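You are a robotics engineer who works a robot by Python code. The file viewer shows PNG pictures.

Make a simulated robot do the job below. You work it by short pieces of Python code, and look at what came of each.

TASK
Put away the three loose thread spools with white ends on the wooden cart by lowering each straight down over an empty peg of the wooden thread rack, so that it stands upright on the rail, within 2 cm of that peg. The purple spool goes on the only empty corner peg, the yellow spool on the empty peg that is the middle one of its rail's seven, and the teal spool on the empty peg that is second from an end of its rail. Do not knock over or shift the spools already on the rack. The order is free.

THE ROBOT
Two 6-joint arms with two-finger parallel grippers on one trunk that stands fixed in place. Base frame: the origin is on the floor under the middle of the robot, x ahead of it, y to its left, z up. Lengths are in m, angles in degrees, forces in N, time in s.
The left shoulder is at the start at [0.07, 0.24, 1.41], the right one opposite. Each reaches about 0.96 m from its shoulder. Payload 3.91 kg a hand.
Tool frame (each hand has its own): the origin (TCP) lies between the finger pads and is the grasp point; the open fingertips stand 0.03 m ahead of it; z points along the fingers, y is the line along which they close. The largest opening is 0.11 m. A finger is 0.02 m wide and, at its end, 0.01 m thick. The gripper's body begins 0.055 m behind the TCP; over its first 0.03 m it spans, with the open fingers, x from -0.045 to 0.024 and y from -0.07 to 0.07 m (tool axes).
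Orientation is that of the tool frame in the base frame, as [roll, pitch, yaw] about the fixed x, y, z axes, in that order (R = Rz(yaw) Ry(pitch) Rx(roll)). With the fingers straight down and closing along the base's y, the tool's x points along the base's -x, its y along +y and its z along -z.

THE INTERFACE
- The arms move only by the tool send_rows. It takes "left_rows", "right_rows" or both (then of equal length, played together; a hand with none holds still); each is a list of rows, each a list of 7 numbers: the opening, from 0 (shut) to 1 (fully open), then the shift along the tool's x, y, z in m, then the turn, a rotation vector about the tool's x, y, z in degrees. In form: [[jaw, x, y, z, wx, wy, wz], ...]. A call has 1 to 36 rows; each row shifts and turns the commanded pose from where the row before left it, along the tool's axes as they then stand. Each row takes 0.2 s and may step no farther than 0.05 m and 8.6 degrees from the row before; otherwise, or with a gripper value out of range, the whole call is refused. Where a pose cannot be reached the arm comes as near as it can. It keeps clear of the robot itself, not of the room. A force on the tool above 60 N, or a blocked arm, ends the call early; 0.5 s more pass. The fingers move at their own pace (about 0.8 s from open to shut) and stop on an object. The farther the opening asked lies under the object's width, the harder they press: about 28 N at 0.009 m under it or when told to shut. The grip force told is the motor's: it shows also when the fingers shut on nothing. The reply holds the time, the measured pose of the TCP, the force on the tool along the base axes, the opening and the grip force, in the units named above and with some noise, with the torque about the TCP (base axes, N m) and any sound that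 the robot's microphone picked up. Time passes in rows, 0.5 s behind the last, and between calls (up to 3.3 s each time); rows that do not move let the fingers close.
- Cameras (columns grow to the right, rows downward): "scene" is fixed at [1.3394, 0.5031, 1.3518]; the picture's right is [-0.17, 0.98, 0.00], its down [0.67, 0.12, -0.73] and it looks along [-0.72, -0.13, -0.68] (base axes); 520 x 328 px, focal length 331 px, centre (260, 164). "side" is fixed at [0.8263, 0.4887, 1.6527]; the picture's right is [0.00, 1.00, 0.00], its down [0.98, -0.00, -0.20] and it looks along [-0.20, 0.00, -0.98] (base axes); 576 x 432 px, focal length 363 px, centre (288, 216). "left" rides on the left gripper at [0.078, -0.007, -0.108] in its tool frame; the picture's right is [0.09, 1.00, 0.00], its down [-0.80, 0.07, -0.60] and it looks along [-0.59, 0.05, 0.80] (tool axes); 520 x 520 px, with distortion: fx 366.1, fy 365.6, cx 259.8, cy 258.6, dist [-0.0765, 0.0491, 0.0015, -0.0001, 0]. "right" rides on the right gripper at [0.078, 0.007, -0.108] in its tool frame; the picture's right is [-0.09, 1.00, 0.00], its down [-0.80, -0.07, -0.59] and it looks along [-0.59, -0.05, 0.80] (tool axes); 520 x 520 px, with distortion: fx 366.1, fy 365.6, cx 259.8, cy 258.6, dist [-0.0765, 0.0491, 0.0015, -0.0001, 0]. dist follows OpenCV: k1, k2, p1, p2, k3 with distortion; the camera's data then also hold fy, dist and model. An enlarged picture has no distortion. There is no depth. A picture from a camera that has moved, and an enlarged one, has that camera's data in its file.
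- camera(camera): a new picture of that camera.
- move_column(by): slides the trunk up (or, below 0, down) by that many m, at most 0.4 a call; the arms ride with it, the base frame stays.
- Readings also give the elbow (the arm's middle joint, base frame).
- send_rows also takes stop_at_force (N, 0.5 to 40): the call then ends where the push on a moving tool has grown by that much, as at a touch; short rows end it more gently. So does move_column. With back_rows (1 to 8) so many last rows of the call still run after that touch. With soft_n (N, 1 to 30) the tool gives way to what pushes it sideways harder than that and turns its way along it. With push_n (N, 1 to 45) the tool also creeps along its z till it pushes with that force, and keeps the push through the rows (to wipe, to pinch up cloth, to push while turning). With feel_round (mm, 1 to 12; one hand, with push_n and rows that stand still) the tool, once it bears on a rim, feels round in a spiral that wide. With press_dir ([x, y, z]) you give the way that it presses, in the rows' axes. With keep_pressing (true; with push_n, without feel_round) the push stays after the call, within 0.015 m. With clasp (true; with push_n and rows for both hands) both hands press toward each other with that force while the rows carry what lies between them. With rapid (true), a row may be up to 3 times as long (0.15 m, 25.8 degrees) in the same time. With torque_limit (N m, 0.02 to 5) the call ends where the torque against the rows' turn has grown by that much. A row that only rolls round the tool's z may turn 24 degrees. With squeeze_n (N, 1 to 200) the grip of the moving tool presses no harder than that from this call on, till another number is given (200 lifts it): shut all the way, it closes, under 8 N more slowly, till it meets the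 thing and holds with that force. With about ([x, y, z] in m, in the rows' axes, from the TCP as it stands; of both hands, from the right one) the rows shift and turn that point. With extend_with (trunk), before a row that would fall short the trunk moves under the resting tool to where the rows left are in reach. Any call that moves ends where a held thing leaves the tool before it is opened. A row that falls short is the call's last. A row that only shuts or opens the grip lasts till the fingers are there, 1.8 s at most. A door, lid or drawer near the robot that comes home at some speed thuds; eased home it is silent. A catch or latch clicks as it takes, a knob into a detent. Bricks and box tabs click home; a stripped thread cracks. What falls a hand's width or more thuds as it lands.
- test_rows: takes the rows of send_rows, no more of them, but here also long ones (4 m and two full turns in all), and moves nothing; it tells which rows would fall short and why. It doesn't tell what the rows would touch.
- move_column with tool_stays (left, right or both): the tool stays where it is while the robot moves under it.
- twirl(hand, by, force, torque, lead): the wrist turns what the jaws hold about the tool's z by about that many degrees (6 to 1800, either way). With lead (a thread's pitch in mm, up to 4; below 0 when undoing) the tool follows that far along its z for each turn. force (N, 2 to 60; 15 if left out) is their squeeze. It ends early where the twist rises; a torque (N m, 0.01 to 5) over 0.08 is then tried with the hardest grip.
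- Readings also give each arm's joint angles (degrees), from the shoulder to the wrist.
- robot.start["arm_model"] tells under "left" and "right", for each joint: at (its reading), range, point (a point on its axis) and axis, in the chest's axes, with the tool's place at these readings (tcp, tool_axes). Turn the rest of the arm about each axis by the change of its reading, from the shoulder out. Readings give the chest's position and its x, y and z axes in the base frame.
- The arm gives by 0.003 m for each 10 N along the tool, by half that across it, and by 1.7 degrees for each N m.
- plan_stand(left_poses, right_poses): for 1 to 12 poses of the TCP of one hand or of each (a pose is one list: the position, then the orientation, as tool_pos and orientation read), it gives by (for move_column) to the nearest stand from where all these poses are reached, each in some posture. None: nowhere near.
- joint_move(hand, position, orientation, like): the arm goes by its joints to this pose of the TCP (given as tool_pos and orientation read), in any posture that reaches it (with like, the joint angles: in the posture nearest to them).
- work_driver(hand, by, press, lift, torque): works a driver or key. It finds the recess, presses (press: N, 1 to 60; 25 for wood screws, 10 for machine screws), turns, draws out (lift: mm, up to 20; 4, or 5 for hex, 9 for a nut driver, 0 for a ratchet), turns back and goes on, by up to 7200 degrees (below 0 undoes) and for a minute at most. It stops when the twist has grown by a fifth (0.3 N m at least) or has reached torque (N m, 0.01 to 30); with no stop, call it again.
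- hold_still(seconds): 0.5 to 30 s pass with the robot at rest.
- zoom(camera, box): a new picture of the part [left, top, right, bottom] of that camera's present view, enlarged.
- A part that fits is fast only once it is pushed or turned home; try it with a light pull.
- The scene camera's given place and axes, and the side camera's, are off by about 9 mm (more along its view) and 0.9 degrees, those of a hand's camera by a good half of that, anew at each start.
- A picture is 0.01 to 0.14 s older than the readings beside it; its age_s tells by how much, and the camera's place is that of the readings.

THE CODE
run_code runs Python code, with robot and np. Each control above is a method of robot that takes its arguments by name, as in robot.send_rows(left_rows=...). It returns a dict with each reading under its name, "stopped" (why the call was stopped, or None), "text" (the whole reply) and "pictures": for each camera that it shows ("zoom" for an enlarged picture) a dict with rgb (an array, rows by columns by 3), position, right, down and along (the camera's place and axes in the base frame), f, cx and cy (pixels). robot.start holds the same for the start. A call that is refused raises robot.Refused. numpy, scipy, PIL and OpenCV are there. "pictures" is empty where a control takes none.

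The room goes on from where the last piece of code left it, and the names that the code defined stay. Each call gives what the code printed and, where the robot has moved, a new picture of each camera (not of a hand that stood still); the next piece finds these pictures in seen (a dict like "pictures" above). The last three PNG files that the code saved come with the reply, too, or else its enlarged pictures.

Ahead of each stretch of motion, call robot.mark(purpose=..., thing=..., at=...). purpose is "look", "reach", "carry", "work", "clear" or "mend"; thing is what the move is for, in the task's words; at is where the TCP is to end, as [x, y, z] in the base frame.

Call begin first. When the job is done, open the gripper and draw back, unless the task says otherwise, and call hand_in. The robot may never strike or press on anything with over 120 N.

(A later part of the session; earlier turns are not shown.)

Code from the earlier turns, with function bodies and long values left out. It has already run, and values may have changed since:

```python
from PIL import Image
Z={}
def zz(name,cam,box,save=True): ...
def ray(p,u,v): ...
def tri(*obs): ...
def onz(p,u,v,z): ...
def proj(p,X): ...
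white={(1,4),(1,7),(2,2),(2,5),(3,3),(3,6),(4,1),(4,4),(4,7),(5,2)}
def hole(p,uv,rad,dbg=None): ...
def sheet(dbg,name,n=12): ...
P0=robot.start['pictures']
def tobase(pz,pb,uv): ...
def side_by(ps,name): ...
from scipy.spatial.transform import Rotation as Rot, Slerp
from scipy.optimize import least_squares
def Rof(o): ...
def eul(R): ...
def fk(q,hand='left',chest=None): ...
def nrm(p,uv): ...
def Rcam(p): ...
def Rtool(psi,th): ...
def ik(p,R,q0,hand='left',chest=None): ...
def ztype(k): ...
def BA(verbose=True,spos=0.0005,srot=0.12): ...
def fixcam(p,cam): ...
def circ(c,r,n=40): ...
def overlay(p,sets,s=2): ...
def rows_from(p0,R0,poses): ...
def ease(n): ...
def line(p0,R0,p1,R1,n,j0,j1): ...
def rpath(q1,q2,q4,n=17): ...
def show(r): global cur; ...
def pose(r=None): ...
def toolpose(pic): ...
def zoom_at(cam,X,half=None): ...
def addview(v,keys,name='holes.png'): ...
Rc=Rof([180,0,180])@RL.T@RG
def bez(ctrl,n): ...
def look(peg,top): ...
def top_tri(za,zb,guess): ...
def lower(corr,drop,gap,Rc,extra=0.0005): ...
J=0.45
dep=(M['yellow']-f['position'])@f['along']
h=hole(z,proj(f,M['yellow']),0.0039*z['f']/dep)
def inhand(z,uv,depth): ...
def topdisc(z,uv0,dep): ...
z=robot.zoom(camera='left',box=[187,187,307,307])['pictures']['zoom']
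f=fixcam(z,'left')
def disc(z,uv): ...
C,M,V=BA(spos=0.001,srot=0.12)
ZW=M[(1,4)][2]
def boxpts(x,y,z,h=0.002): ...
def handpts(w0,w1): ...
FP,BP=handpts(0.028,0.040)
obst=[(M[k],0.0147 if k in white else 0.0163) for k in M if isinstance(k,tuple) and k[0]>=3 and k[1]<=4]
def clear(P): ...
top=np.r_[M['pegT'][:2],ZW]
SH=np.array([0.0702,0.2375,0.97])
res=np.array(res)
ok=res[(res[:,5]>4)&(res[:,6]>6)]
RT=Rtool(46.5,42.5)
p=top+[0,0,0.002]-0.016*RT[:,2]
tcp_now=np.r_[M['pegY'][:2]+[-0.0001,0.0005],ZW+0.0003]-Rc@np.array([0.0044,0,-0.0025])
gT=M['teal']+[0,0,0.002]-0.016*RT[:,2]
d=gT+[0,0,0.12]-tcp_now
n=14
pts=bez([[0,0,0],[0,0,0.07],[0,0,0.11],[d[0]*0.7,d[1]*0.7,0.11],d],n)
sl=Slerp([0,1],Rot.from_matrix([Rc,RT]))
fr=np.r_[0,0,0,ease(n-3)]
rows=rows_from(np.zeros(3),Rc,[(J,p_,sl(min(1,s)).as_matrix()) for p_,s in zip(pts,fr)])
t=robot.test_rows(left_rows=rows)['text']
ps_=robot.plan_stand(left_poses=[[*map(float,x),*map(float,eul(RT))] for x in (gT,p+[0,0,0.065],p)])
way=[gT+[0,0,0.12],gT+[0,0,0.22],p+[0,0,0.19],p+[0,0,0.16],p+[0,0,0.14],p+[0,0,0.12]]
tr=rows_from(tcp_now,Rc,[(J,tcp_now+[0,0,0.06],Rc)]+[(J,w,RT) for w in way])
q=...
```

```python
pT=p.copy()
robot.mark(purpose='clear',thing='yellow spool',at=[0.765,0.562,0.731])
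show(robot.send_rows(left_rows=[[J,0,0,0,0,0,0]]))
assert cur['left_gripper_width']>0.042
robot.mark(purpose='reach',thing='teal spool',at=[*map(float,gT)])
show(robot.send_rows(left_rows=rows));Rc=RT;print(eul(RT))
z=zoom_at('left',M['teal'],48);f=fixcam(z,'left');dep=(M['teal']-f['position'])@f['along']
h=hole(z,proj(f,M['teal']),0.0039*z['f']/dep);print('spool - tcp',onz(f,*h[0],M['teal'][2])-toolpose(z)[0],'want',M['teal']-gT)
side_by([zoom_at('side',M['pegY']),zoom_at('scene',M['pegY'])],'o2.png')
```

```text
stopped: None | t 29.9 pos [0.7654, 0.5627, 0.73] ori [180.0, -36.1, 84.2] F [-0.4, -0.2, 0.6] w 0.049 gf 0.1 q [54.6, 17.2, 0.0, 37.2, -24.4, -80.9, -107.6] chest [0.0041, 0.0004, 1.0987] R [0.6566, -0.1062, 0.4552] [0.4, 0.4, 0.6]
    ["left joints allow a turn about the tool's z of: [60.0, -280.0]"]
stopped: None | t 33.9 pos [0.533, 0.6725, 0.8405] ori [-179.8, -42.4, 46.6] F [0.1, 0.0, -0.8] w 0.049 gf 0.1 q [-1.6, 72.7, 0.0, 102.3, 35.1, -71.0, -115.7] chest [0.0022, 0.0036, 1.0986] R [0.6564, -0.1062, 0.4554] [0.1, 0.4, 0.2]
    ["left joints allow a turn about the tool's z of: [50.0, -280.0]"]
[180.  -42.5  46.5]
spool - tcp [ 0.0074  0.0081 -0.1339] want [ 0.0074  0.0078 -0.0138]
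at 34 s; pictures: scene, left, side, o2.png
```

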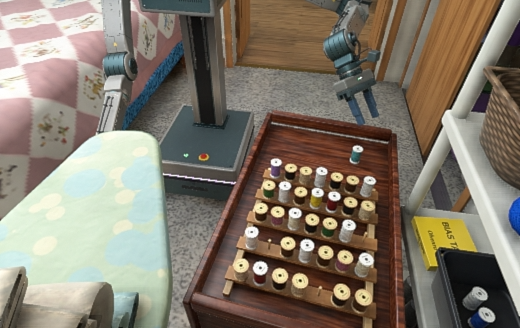

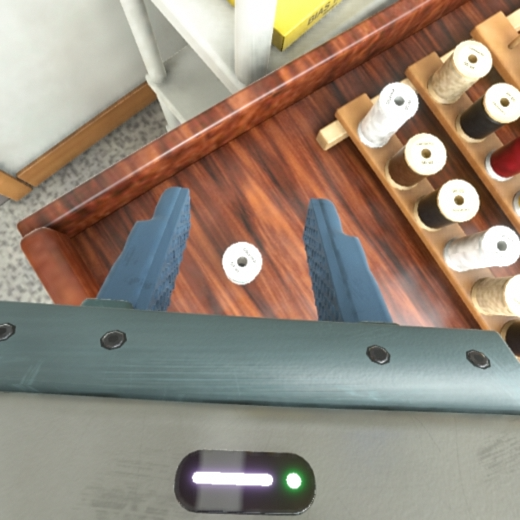

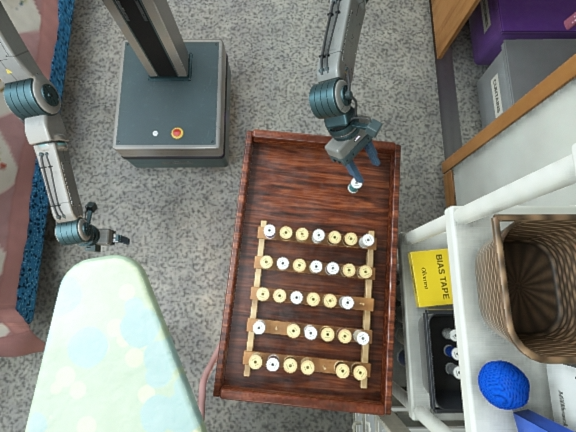

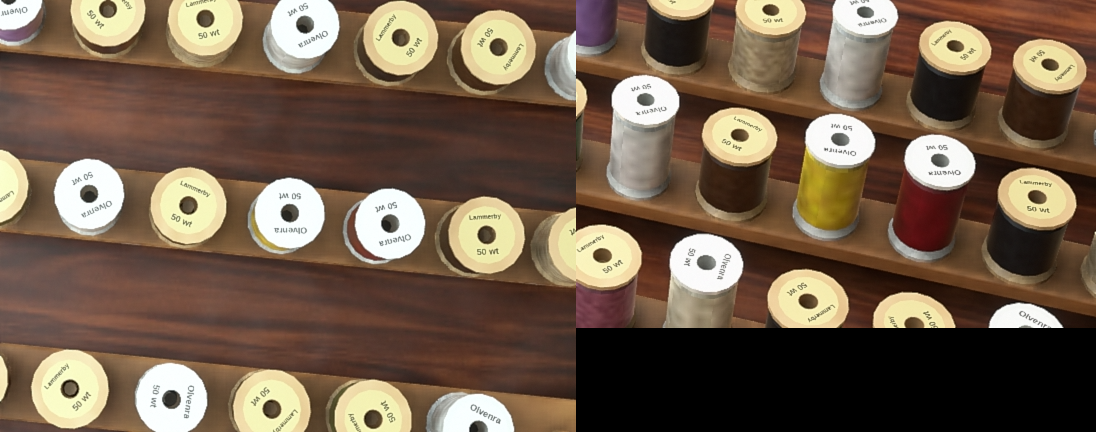

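```python
addview(6,['teal',(1,4),(1,5),(1,6),(1,7),(2,7)])
show(robot.move_column(by=-0.1205))
z=zoom_at('left',M['teal'],60);f=fixcam(z,'left');Z['T_pre']=z
c,r_=disc(z,proj(f,M['teal']))
n=np.r_[nrm(z,c),1];cosv=abs((Rc@C['T'][1]@n)[2])/np.linalg.norm(n);cosa=1/np.linalg.norm(n)
dep=0.0145*z['f']/r_*np.sqrt(cosv/cosa)
q=inhand(z,c,dep);want=Rc.T@(M['teal']-gT);print('teal in tool',q,'want',want,'err world',Rc@(q-want))
side_by([zoom_at('side',M['teal']),zoom_at('scene',M['teal'])],'o2.png')
```

```text
teal [ 0.85 -0.47] 1.09
(1, 4) [ 1.53 -0.63] 1.08
(1, 5) [ 1.4 -0.7] 1.08
(1, 6) [ 1.33 -0.82] 1.07
(1, 7) [ 1.28 -0.96] 1.06
(2, 7) [ 1.51 -1.17] 1.05
[0.534  0.6715 0.8415] [0. 0. 0.] [-179.856   -42.4526   46.7232]
stopped: None | t 35.8 pos [0.5326, 0.6726, 0.7214] ori [179.9, -42.4, 46.5] F [-0.1, 0.1, 0.3] w 0.049 gf 0.1 q [-1.9, 73.2, 0.0, 102.4, 35.5, -70.5, -115.5] chest [0.0021, 0.0027, 0.9767] R [0.6561, -0.1073, 0.3357] [-0.4, 0.2, -0.3]
teal in tool [ 0.002  -0.0005  0.0106] want [-0.0014  0.      0.0175] err world [-0.0019 -0.0012  0.0073]
at 36 s; pictures: scene, right, left, side, holes.png, disc.png, o2.png
```

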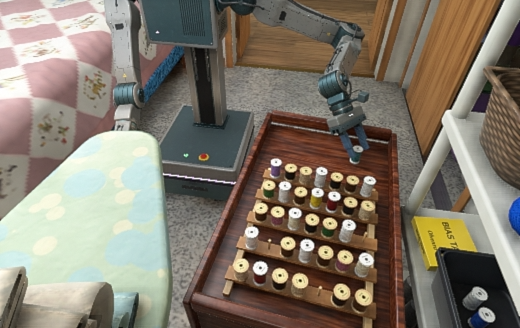

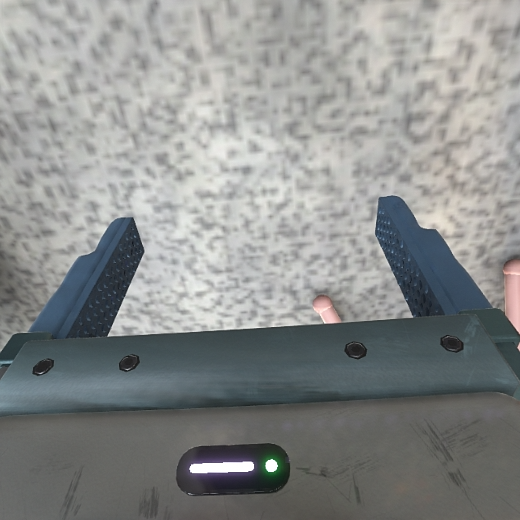

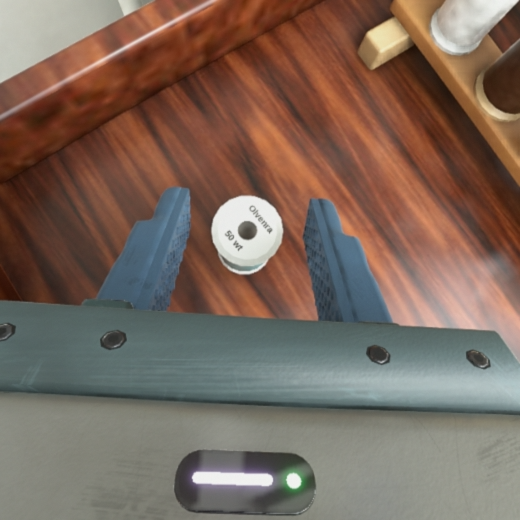

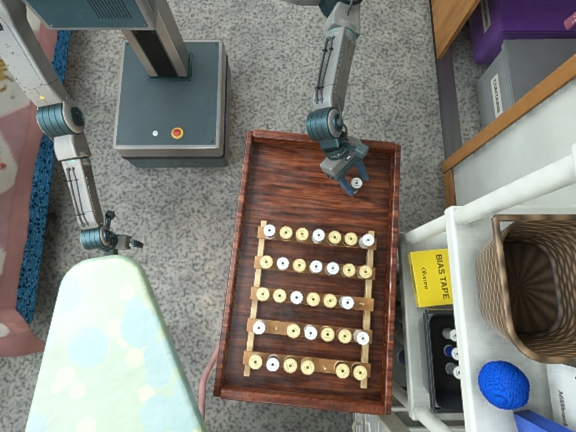

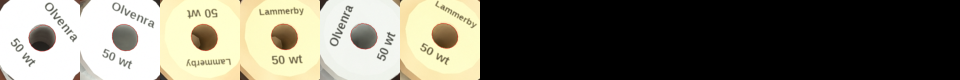

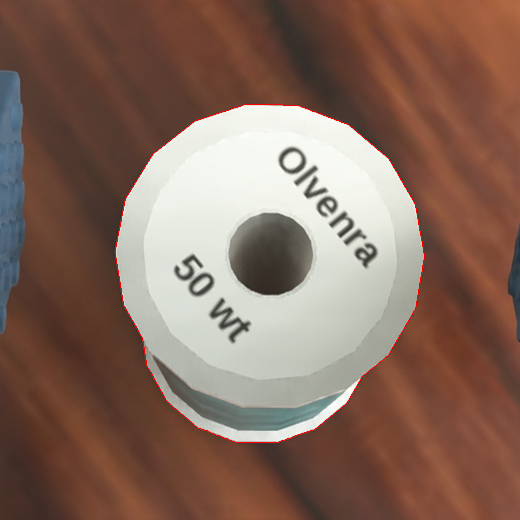

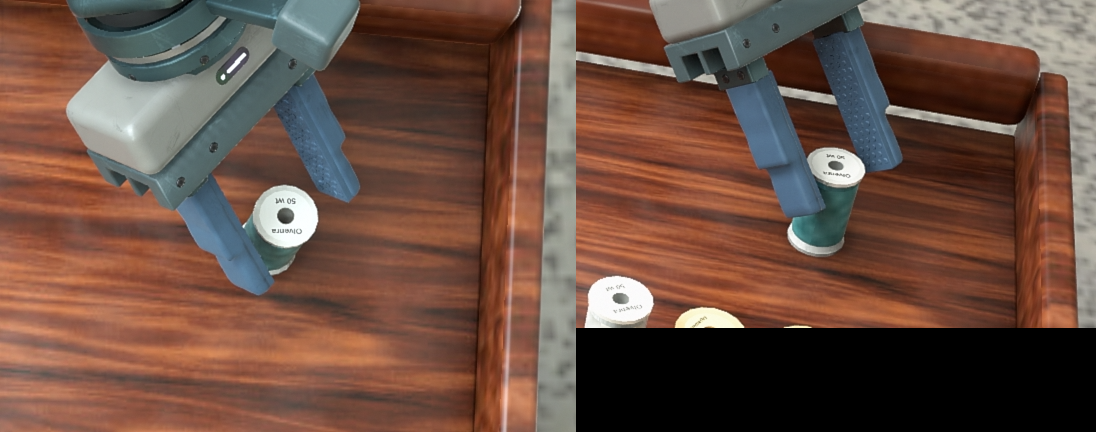

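```python
q=inhand(z,(270.8,253.8),0.0145*z['f']/154.0);print('teal in tool',q,'want',want,'err world',Rc@(q-want))
e=q-want
assert np.linalg.norm(e)<0.003
show(robot.send_rows(left_rows=[[0.35,*map(float,e),0,0,0],[0,0,0,0,0,0,0]],squeeze_n=22))
za,zb=zoom_at('side',M['teal']),zoom_at('scene',M['teal']);side_by([za,zb],'o2.png')
Z['T_grip']=zoom_at('left',M['teal'],60);side_by([Z['T_pre'],Z['T_grip']],'o1.png')
print([(Z[k]['f'],Z[k]['cx'],Z[k]['cy']) for k in ('T_pre','T_grip')])
T0,e=top_tri(za,zb,M['teal']);print(T0,e,M['teal'])
```

```text
teal in tool [-0.0012 -0.0002  0.0183] want [-0.0014  0.      0.0175] err world [ 0.0003  0.0006 -0.0005]
stopped: None | t 37.2 pos [0.5327, 0.672, 0.7189] ori [180.0, -42.1, 46.6] F [-0.2, 0.1, -0.2] w 0.027 gf 21.6 q [-1.8, 73.0, 0.0, 102.2, 35.7, -70.6, -115.8] chest [0.0023, 0.0029, 0.9768] R [0.6563, -0.1072, 0.3352] [-0.1, -0.1, -1.5]
    ["left joints allow a turn about the tool's z of: [50.0, -280.0]"]
[(1572.9, 324.0, 375.8), (1572.9, 328.4, 380.1)]
[0.5397 0.6789 0.7078] [0.0001, 0.0001] [0.5405 0.6797 0.7076]
at 37 s; pictures: scene, left, side, o2.png, o1.png
```

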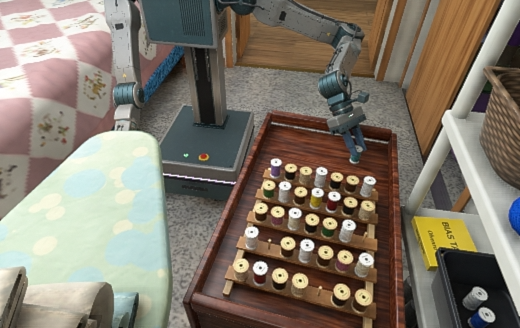

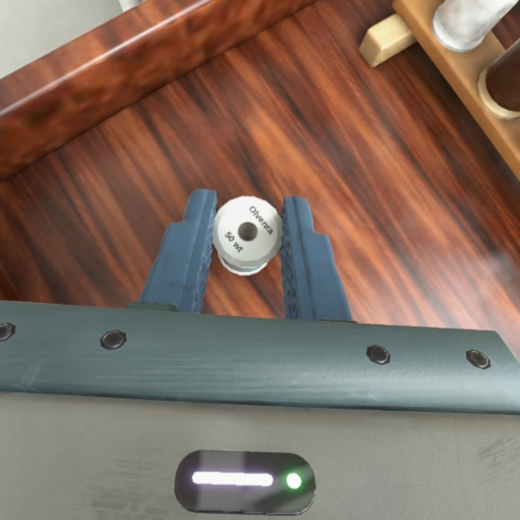

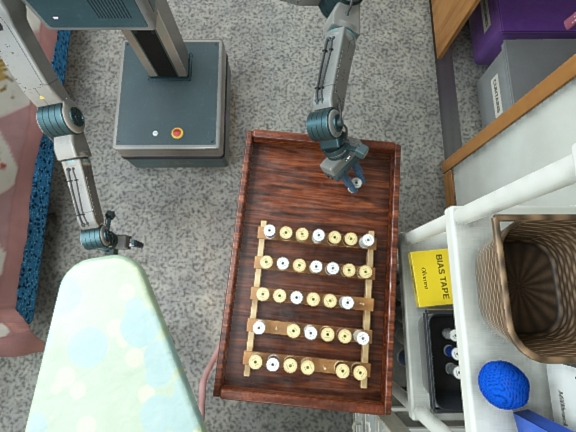

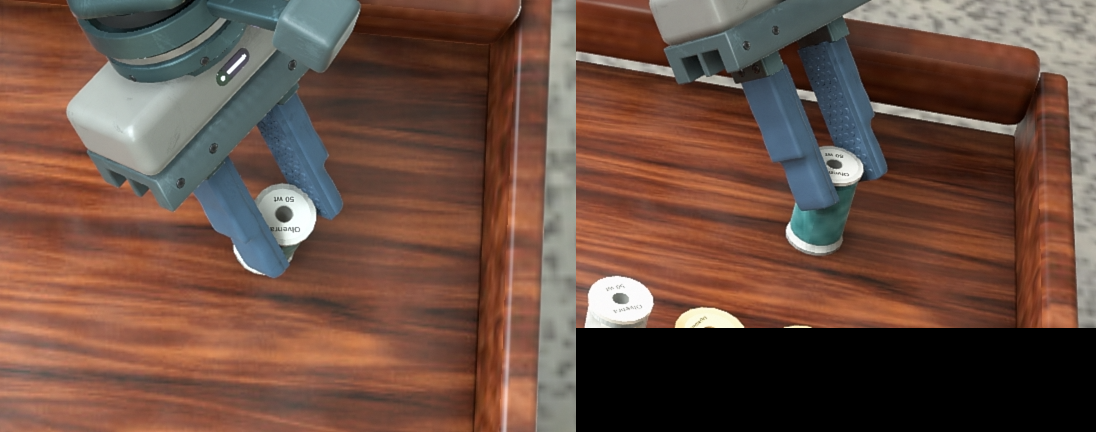

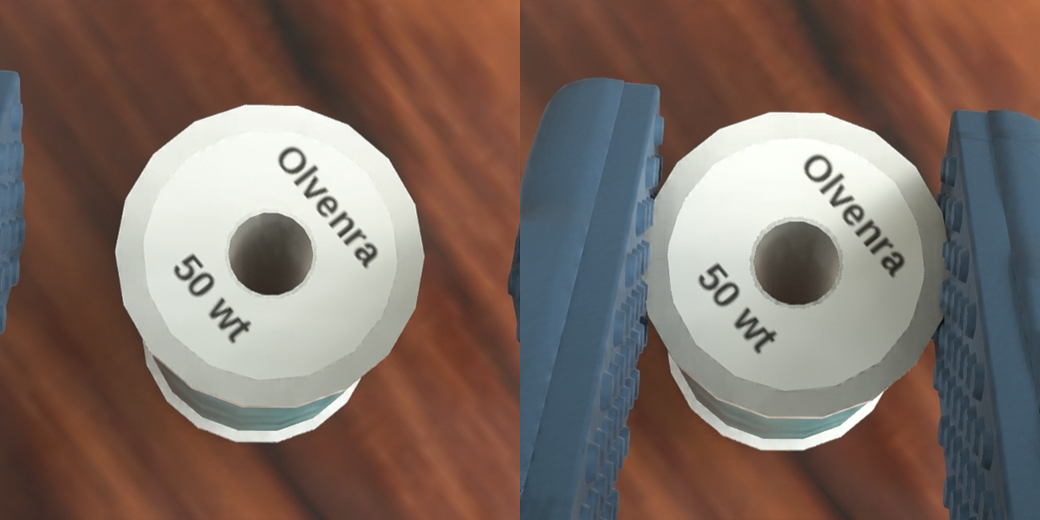

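```python
sd=fixcam(P0['side'],'side');sc=fixcam(P0['scene'],'scene')
cc=[tri((sd,*a),(sc,*b))[0] for a,b in (((248,131),(270,112)),((400,146),(396,133)),((214,395),(184,298)))];print(cc)
ex=cc[2]-cc[0];ex[2]=0;ex/=np.linalg.norm(ex);ey=np.array([-ex[1],ex[0],0])
def cartdist(P):
    a=(P-cc[0])@ex;b=(P-cc[0])@ey
    return np.sqrt(np.maximum(0,np.maximum(-a,a-0.70))**2+np.maximum(0,np.maximum(-b,b-0.43))**2+np.maximum(0,P[:,2]-0.712)**2)
def armcheck(path,R,ch):
    q=np.array(cur['left_joint angles'])
    for w in path:
        q,e=ik(w,R,q,chest=ch);P=fk(q,chest=ch)[2]
        S=np.vstack([np.linspace(P[1],P[3],20),np.linspace(P[3],P[4],8),np.linspace(P[4],P[5],15)])
        print(w.round(3),q.round(0),round(e,1),'elbow',P[3].round(3),'axis to cart',cartdist(S).min().round(3))
p0=np.array([0.5328,0.672,0.720])
d=M['pegT']-T0+[0,0,0.049+0.012];print(d)
pts=bez([[0,0,0],[0,0,0.11],[0.03,-0.01,0.16],[d[0]*0.9,d[1]*0.85,0.16],[d[0],d[1],0.14],d],20)
armcheck(p0+pts,Rc,np.array(cur['chest position']))
```

```text
[array([0.3852, 0.3861, 0.7007]), array([0.4328, 0.8063, 0.7028]), array([1.0695, 0.3126, 0.7045])]
[ 0.3765 -0.2154  0.0728]
[0.533 0.672 0.732] [   0.   73.    0.  102.   36.  -72. -117.] 0.0 elbow [0.088 0.631 0.856] axis to cart 0.158
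[0.534 0.671 0.749] [   1.   74.    0.  102.   38.  -73. -117.] 0.0 elbow [0.09  0.634 0.867] axis to cart 0.173
[0.538 0.67  0.77 ] [   4.   74.    0.  103.   39.  -76. -119.] 0.0 elbow [0.096 0.634 0.868] axis to cart 0.19
[0.547 0.665 0.792] [  11.   71.    0.  102.   38.  -81. -123.] 0.0 elbow [0.113 0.627 0.848] axis to cart 0.2
[0.564 0.656 0.812] [  19.   64.    0.  101.   33.  -88. -129.] 0.0 elbow [0.146 0.609 0.815] axis to cart 0.191
[0.587 0.644 0.829] [  27.   57.    0.   99.   27.  -94. -136.] 0.0 elbow [0.19  0.582 0.786] axis to cart 0.167
[0.614 0.63  0.841] [  34.   49.    0.   96.   20.  -98. -141.] 0.0 elbow [0.235 0.551 0.768] axis to cart 0.136
[0.643 0.614 0.85 ] [  40.   43.    0.   93.   13.  -99. -145.] 0.0 elbow [0.277 0.518 0.76 ] axis to cart 0.109
[0.674 0.597 0.856] [  45.   37.    0.   88.    7.  -99. -149.] 0.0 elbow [0.314 0.486 0.759] axis to cart 0.087
[0.705 0.579 0.86 ] [  49.   32.    0.   84.    1.  -98. -151.] 0.0 elbow [0.345 0.455 0.764] axis to cart 0.07
[0.736 0.561 0.862] [  53.   27.    0.   78.   -4.  -96. -152.] 0.0 elbow [0.372 0.426 0.774] axis to cart 0.064
[0.767 0.544 0.863] [  57.   23.    0.   72.   -8.  -94. -152.] 0.0 elbow [0.394 0.4   0.787] axis to cart 0.075
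[0.796 0.527 0.862] [  60.   20.    0.   66.  -12.  -90. -151.] 0.0 elbow [0.413 0.378 0.802] axis to cart 0.091
[0.824 0.51  0.859] [  64.   17.    0.   59.  -15.  -87. -150.] 0.0 elbow [0.429 0.358 0.82 ] axis to cart 0.111
[0.85  0.494 0.854] [  67.   14.    0.   51.  -17.  -83. -148.] 0.0 elbow [0.442 0.341 0.84 ] axis to cart 0.134
[0.873 0.48  0.847] [  70.   12.    0.   43.  -20.  -78. -146.] 0.0 elbow [0.452 0.328 0.862] axis to cart 0.158
[0.892 0.468 0.836] [  74.   11.    0.   34.  -22.  -74. -143.] 0.0 elbow [0.46  0.317 0.883] axis to cart 0.182
[0.904 0.46  0.821] [  76.   10.    0.   27.  -24.  -69. -141.] 0.0 elbow [0.465 0.31  0.9  ] axis to cart 0.197
[0.909 0.457 0.805] [  77.   10.    0.   23.  -25.  -66. -139.] 0.0 elbow [0.466 0.308 0.905] axis to cart 0.196
[0.909 0.457 0.793] [  77.    9.    0.   21.  -25.  -65. -138.] 0.0 elbow [0.466 0.307 0.903] axis to cart 0.191
at 37 s; pictures: none, as the robot has not moved
```

```python
pts=bez([[0,0,0],[0,0,0.12],[0.08,0.02,0.19],[0.33,-0.02,0.19],[d[0],d[1],0.16],[d[0],d[1],0.13],d],21)
armcheck(p0+pts,Rc,np.array(cur['chest position']))
rows=rows_from(np.zeros(3),Rc,[(0,p,Rc) for p in pts])
print(robot.test_rows(left_rows=rows)['text'])
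```

```text
[0.533 0.672 0.732] [   0.   73.    0.  102.   36.  -72. -117.] 0.0 elbow [0.089 0.631 0.856] axis to cart 0.158
[0.535 0.672 0.749] [   1.   74.    0.  102.   38.  -73. -118.] 0.0 elbow [0.091 0.634 0.865] axis to cart 0.173
[0.54  0.673 0.77 ] [   5.   74.    0.  102.   39.  -76. -120.] 0.0 elbow [0.098 0.633 0.864] axis to cart 0.19
[0.551 0.674 0.793] [  11.   70.    0.  101.   38.  -80. -125.] 0.0 elbow [0.115 0.626 0.846] axis to cart 0.199
[0.567 0.673 0.815] [  20.   65.    0.   99.   34.  -86. -131.] 0.0 elbow [0.146 0.611 0.82 ] axis to cart 0.195
[0.591 0.671 0.836] [  29.   58.    0.   95.   29.  -91. -138.] 0.0 elbow [0.189 0.588 0.798] axis to cart 0.176
[0.619 0.666 0.852] [  37.   52.    0.   91.   22.  -95. -144.] 0.0 elbow [0.236 0.561 0.785] axis to cart 0.15
[0.651 0.658 0.865] [  44.   46.    0.   86.   16.  -96. -149.] 0.0 elbow [0.281 0.532 0.783] axis to cart 0.126
[0.684 0.648 0.875] [  49.   40.    0.   80.    9.  -95. -152.] 0.0 elbow [0.32  0.503 0.788] axis to cart 0.107
[0.717 0.634 0.881] [  55.   35.    0.   74.    3.  -94. -154.] 0.0 elbow [0.354 0.474 0.799] axis to cart 0.096
[0.751 0.617 0.885] [  59.   30.    0.   68.   -2.  -91. -155.] 0.0 elbow [0.381 0.447 0.812] axis to cart 0.101
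[0.782 0.598 0.886] [  63.   26.    0.   62.   -6.  -89. -155.] 0.0 elbow [0.404 0.422 0.828] axis to cart 0.116
[0.811 0.577 0.885] [  66.   23.    0.   56.  -10.  -85. -154.] 0.0 elbow [0.423 0.398 0.845] axis to cart 0.133
[0.838 0.554 0.881] [  70.   20.    0.   49.  -13.  -82. -152.] 0.0 elbow [0.437 0.377 0.862] axis to cart 0.15
[0.861 0.531 0.875] [  73.   17.    0.   42.  -17.  -79. -150.] 0.0 elbow [0.449 0.357 0.879] axis to cart 0.168
[0.88  0.508 0.867] [  75.   14.    0.   36.  -19.  -75. -147.] 0.0 elbow [0.457 0.34  0.894] axis to cart 0.186
[0.895 0.486 0.856] [  77.   12.    0.   30.  -22.  -72. -144.] 0.0 elbow [0.463 0.326 0.907] axis to cart 0.202
[0.904 0.469 0.84 ] [  78.   11.    0.   25.  -23.  -69. -142.] 0.0 elbow [0.467 0.315 0.914] axis to cart 0.211
[0.908 0.459 0.822] [  78.   10.    0.   23.  -24.  -67. -140.] 0.0 elbow [0.468 0.309 0.913] axis to cart 0.206
[0.909 0.457 0.805] [  77.   10.    0.   22.  -25.  -66. -139.] 0.0 elbow [0.467 0.308 0.907] axis to cart 0.198
[0.909 0.457 0.793] [  77.    9.    0.   21.  -25.  -65. -138.] 0.0 elbow [0.466 0.307 0.903] axis to cart 0.191
every row is in reach
at 37 s; pictures: scene, side
```

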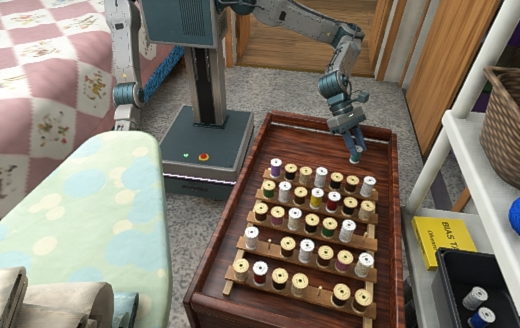

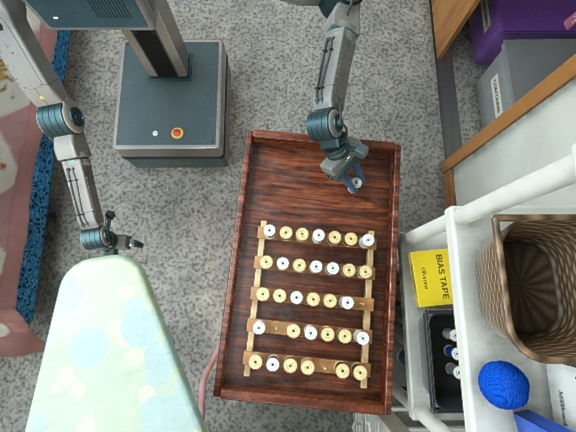

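```python
robot.mark(purpose='carry',thing='teal spool',at=[*map(float,pT)])
show(robot.send_rows(left_rows=rows))
guess=M['pegT']+[0,0,0.06]
za,zb=zoom_at('side',guess),zoom_at('scene',guess-[0,0,0.04]);side_by([za,zb],'o2.png')
Z['T_hov']=zoom_at('left',guess,60);side_by([Z['T_grip'],Z['T_hov']],'o1.png')
print([(Z[k]['f'],Z[k]['cx'],Z[k]['cy']) for k in ('T_grip','T_hov')])
```

```text
stopped: None | t 41.9 pos [0.9093, 0.4568, 0.7925] ori [-179.8, -42.7, 46.6] F [-0.3, 0.0, -0.9] w 0.027 gf 21.2 q [74.4, 9.5, 0.0, 26.2, -24.3, -67.0, -139.1] chest [0.003, 0.0011, 0.9784] R [0.6575, -0.1065, 0.3347] [0.4, -0.1, 0.6]
    ["left joints allow a turn about the tool's z of: [30.0, -310.0]"]
[(1572.9, 328.4, 380.1), (1574.0, 302.5, 367.0)]
at 42 s; pictures: scene, left, side, o2.png, o1.png
```

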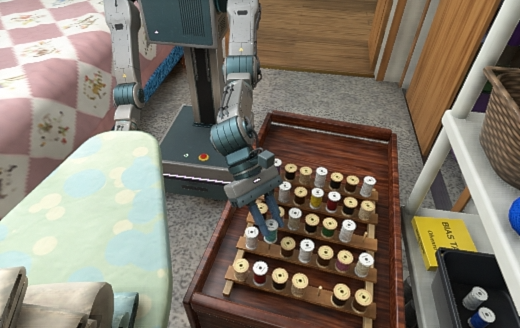

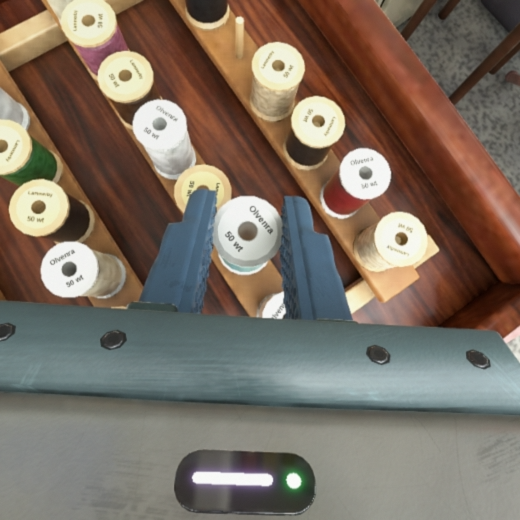

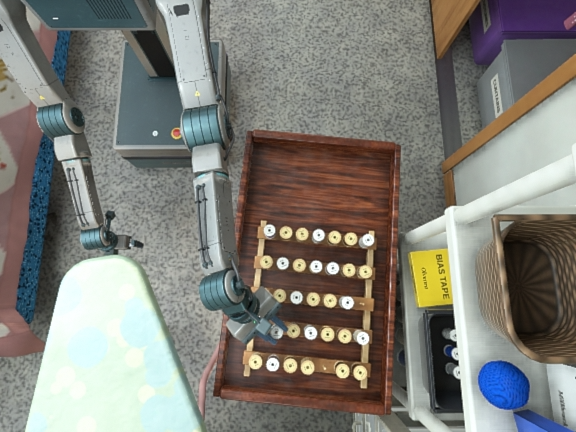

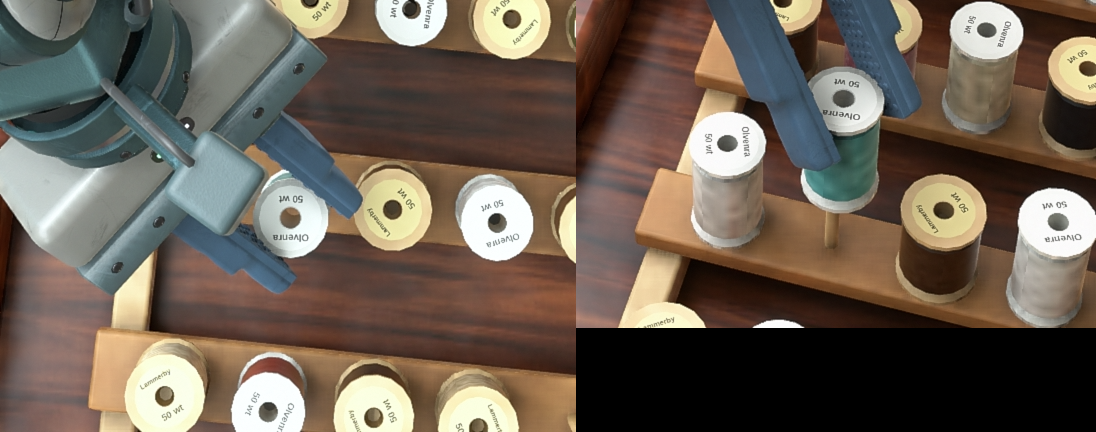

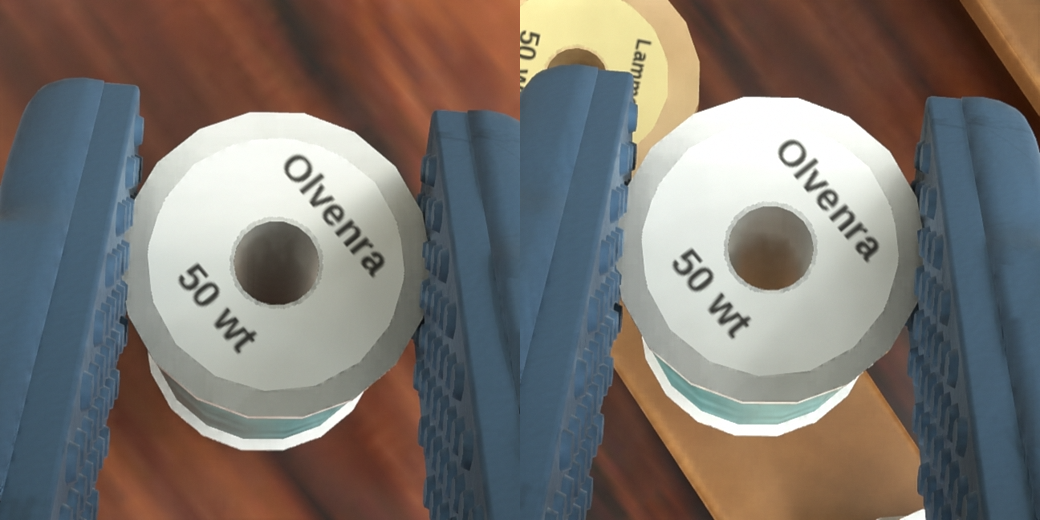

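```python
def crop(p,X,half,s,sets):
    u,v=proj(p,X);u0,v0=int(u-half),int(v-half)
    q=dict(p);q['rgb']=p['rgb'][v0:v0+2*half,u0:u0+2*half];q['cx']=p['cx']-u0;q['cy']=p['cy']-v0
    return overlay(q,sets,s)
def pnp(keys):
    ob=[]
    for k in keys:
        z=zoom_at('left',M[k],55);f=fixcam(z,'left');dep=(M[k]-f['position'])@f['along'];rad=0.0038*z['f']/dep
        h=hole(z,proj(f,M[k]),rad)
        if h and 0.85<h[1]/rad<1.15: ob.append((M[k],nrm(z,h[0])))
    X=np.array([o[0] for o in ob]);N=np.array([o[1] for o in ob]);o0=f['position'];R0=Rcam(f)
    def res(x):
        D=(X-o0-x[:3])@(Rot.from_rotvec(x[3:]).as_matrix()@R0);return (D[:,:2]-N*D[:,2:]).ravel()*1000
    r=least_squares(res,np.zeros(6));print('pnp',len(ob),r.fun.std().round(3))
    return o0+r.x[:3],Rot.from_rotvec(r.x[3:]).as_matrix()@R0
def setcam(z,o,R): q=dict(z);q.update(position=o,right=R[:,0],down=R[:,1],along=R[:,2]);return q
def measure_teal(guess):
    za,zb=zoom_at('side',guess),zoom_at('scene',guess-[0,0,0.04])
    T,e=top_tri(za,zb,guess);print('top',T,e,'peg-top',M['pegT']-T)
    o,R=pnp([(3,3),(3,4),(4,4),(4,5),(5,1),(5,2),(5,3),(5,4)])
    zl=setcam(zoom_at('left',guess,60),o,R)
    B=T-[0,0,0.049]
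    sets=[(circ(T,0.0145),(255,0,0)),(circ(T,0.0039,16),(255,0,0)),(circ(B,0.0145,60),(0,255,0)),(circ(M['pegT'],0.0026,12),(0,0,255))]
    a=crop(fixcam(za,'side'),T,55,5,sets);b=crop(fixcam(zb,'scene'),B,55,5,sets)
    Image.fromarray(np.hstack([a,b])).save('o2.png');Image.fromarray(overlay(zl,sets,2)[150:950,150:850]).save('o1.png')
    print('tool ori',eul(R@C['T'][1].T))
    return T,za,zb,zl
T,za,zb,zl=measure_teal(guess)
```

```text
top [0.9176 0.4651 0.7813] [0.0, 0.0] peg-top [-0.0014 -0.0016 -0.0617]
pnp 8 0.013
tool ori [-179.899   -42.6381   46.5331]
at 42 s; pictures: o2.png, o1.png
```

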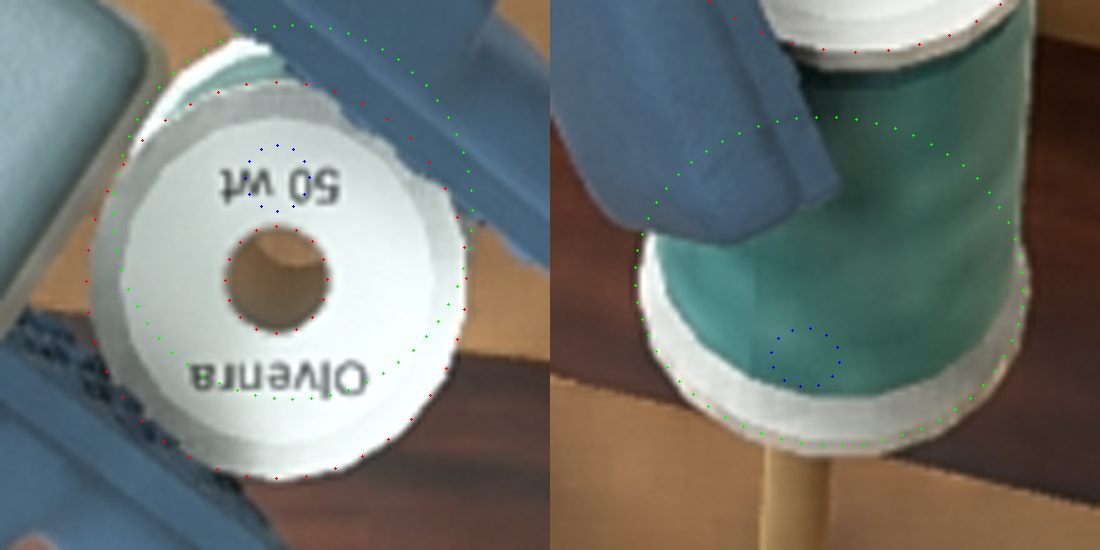

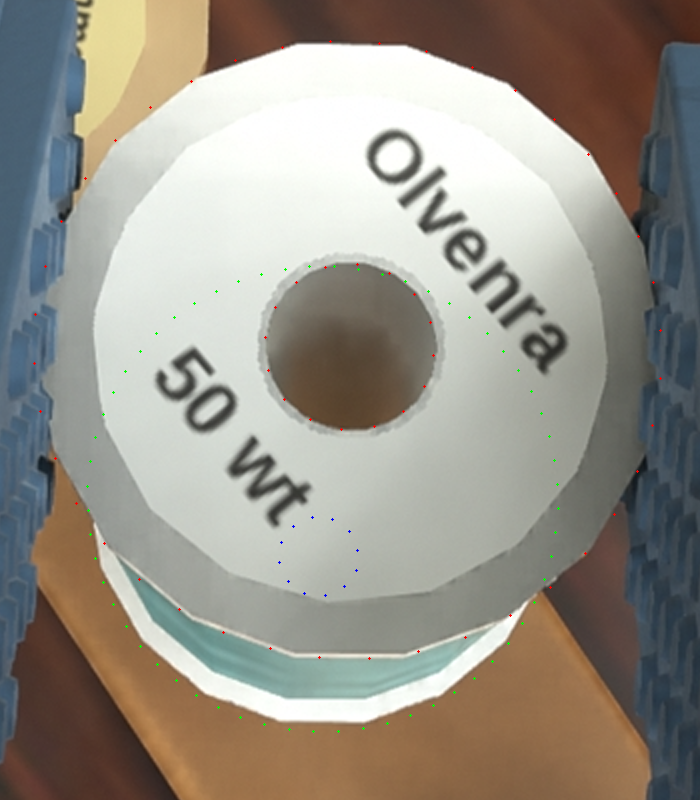

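```python
corr=np.array([-0.0016,-0.0017,0])
show(robot.send_rows(left_rows=rows_from(np.zeros(3),Rc,[(0,corr*0.7-[0,0,0.003],Rc),(0,corr-[0,0,0.006],Rc),(0,corr-[0,0,0.009],Rc)])))
T,za,zb,zl=measure_teal(T+corr-[0,0,0.009])
qh=inhand(Z['T_hov'],(250.8,248.3),0.0145*1574/154.5);print(qh)
pf=np.r_[M['pegT'][:2],ZW]-Rc@qh;print('finger clearance at the end',clear(pf+FP@Rc.T))
```

```text
stopped: None | t 42.9 pos [0.9083, 0.4559, 0.7832] ori [-179.9, -42.7, 46.5] F [0.8, 0.6, -0.8] w 0.027 gf 20.7 q [73.2, 9.5, 0.0, 27.1, -24.3, -66.9, -138.8] chest [0.003, 0.0012, 0.9784] R [0.6576, -0.1064, 0.3348] [0.0, -0.9, -0.7]
    ["left joints allow a turn about the tool's z of: [30.0, -310.0]"]
top [0.9157 0.4637 0.772 ] [0.0, 0.0] peg-top [ 0.0006 -0.0002 -0.0525]
pnp 8 0.022
tool ori [-179.8637  -42.6178   46.5159]
[-0.0012 -0.      0.0178]
finger clearance at the end 0.004522941146760195
at 43 s; pictures: scene, left, side, o2.png, o1.png
```

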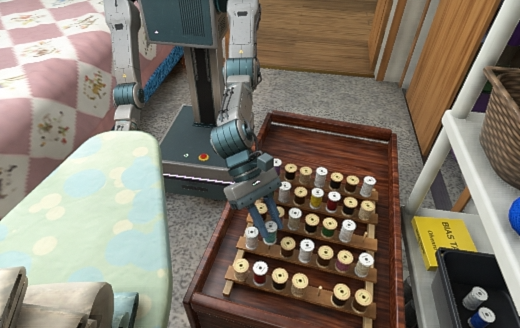

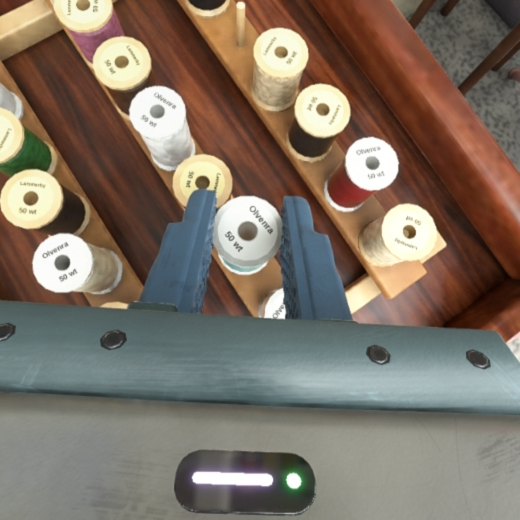

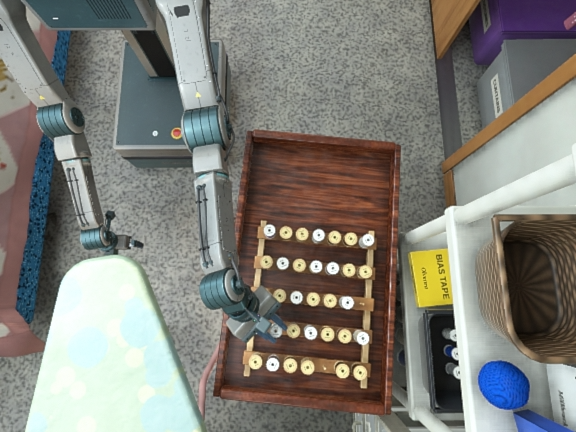

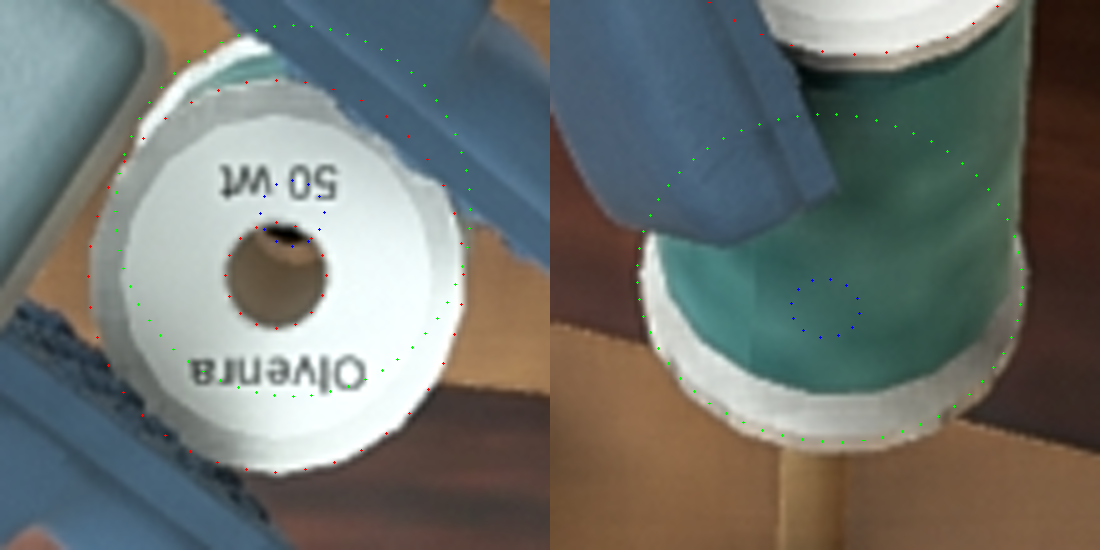

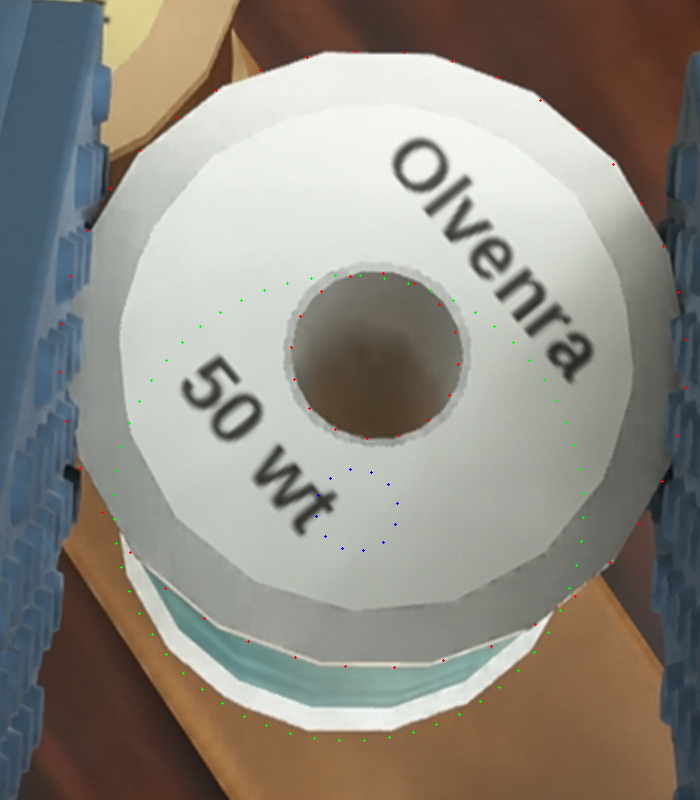

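```python
drop=T[2]-ZW+0.0005
zs=[0.002,0.004,0.006,0.010,0.015,0.020,0.025,0.029,0.032]+list(np.linspace(0.032,drop,5)[1:])
rows=rows_from(np.zeros(3),Rc,[(0,np.array([0.0002,-0.0002,-z_]),Rc) for z_ in zs])
t=robot.test_rows(left_rows=rows)['text'];print(t);assert t.startswith('every')
z0=cur['left_tool_pos'][2]
show(robot.send_rows(left_rows=rows,stop_at_force=4))
g=T+[0,0,cur['left_tool_pos'][2]-z0]
za,zb=zoom_at('side',g),zoom_at('scene',g-[0,0,0.02]);side_by([za,zb],'o2.png')
Tt,e=top_tri(za,zb,g);print(Tt,e,M['pegT'],ZW)
```

```text
every row is in reach
stopped: None | t 46.4 pos [0.9074, 0.4549, 0.7489] ori [-180.0, -42.8, 46.5] F [0.8, -0.6, 2.6] w 0.027 gf 20.8 q [71.8, 9.3, 0.0, 24.3, -25.1, -63.0, -136.6] chest [0.0029, 0.0007, 0.9783] R [0.6574, -0.1065, 0.3351] [-0.3, -0.3, -0.4]
    ["left joints allow a turn about the tool's z of: [30.0, -300.0]"]
[0.9156 0.4626 0.7357] [0.0, 0.0] [0.9162 0.4636 0.7196] 0.7354819302374098
at 46 s; pictures: scene, left, side, o2.png
```

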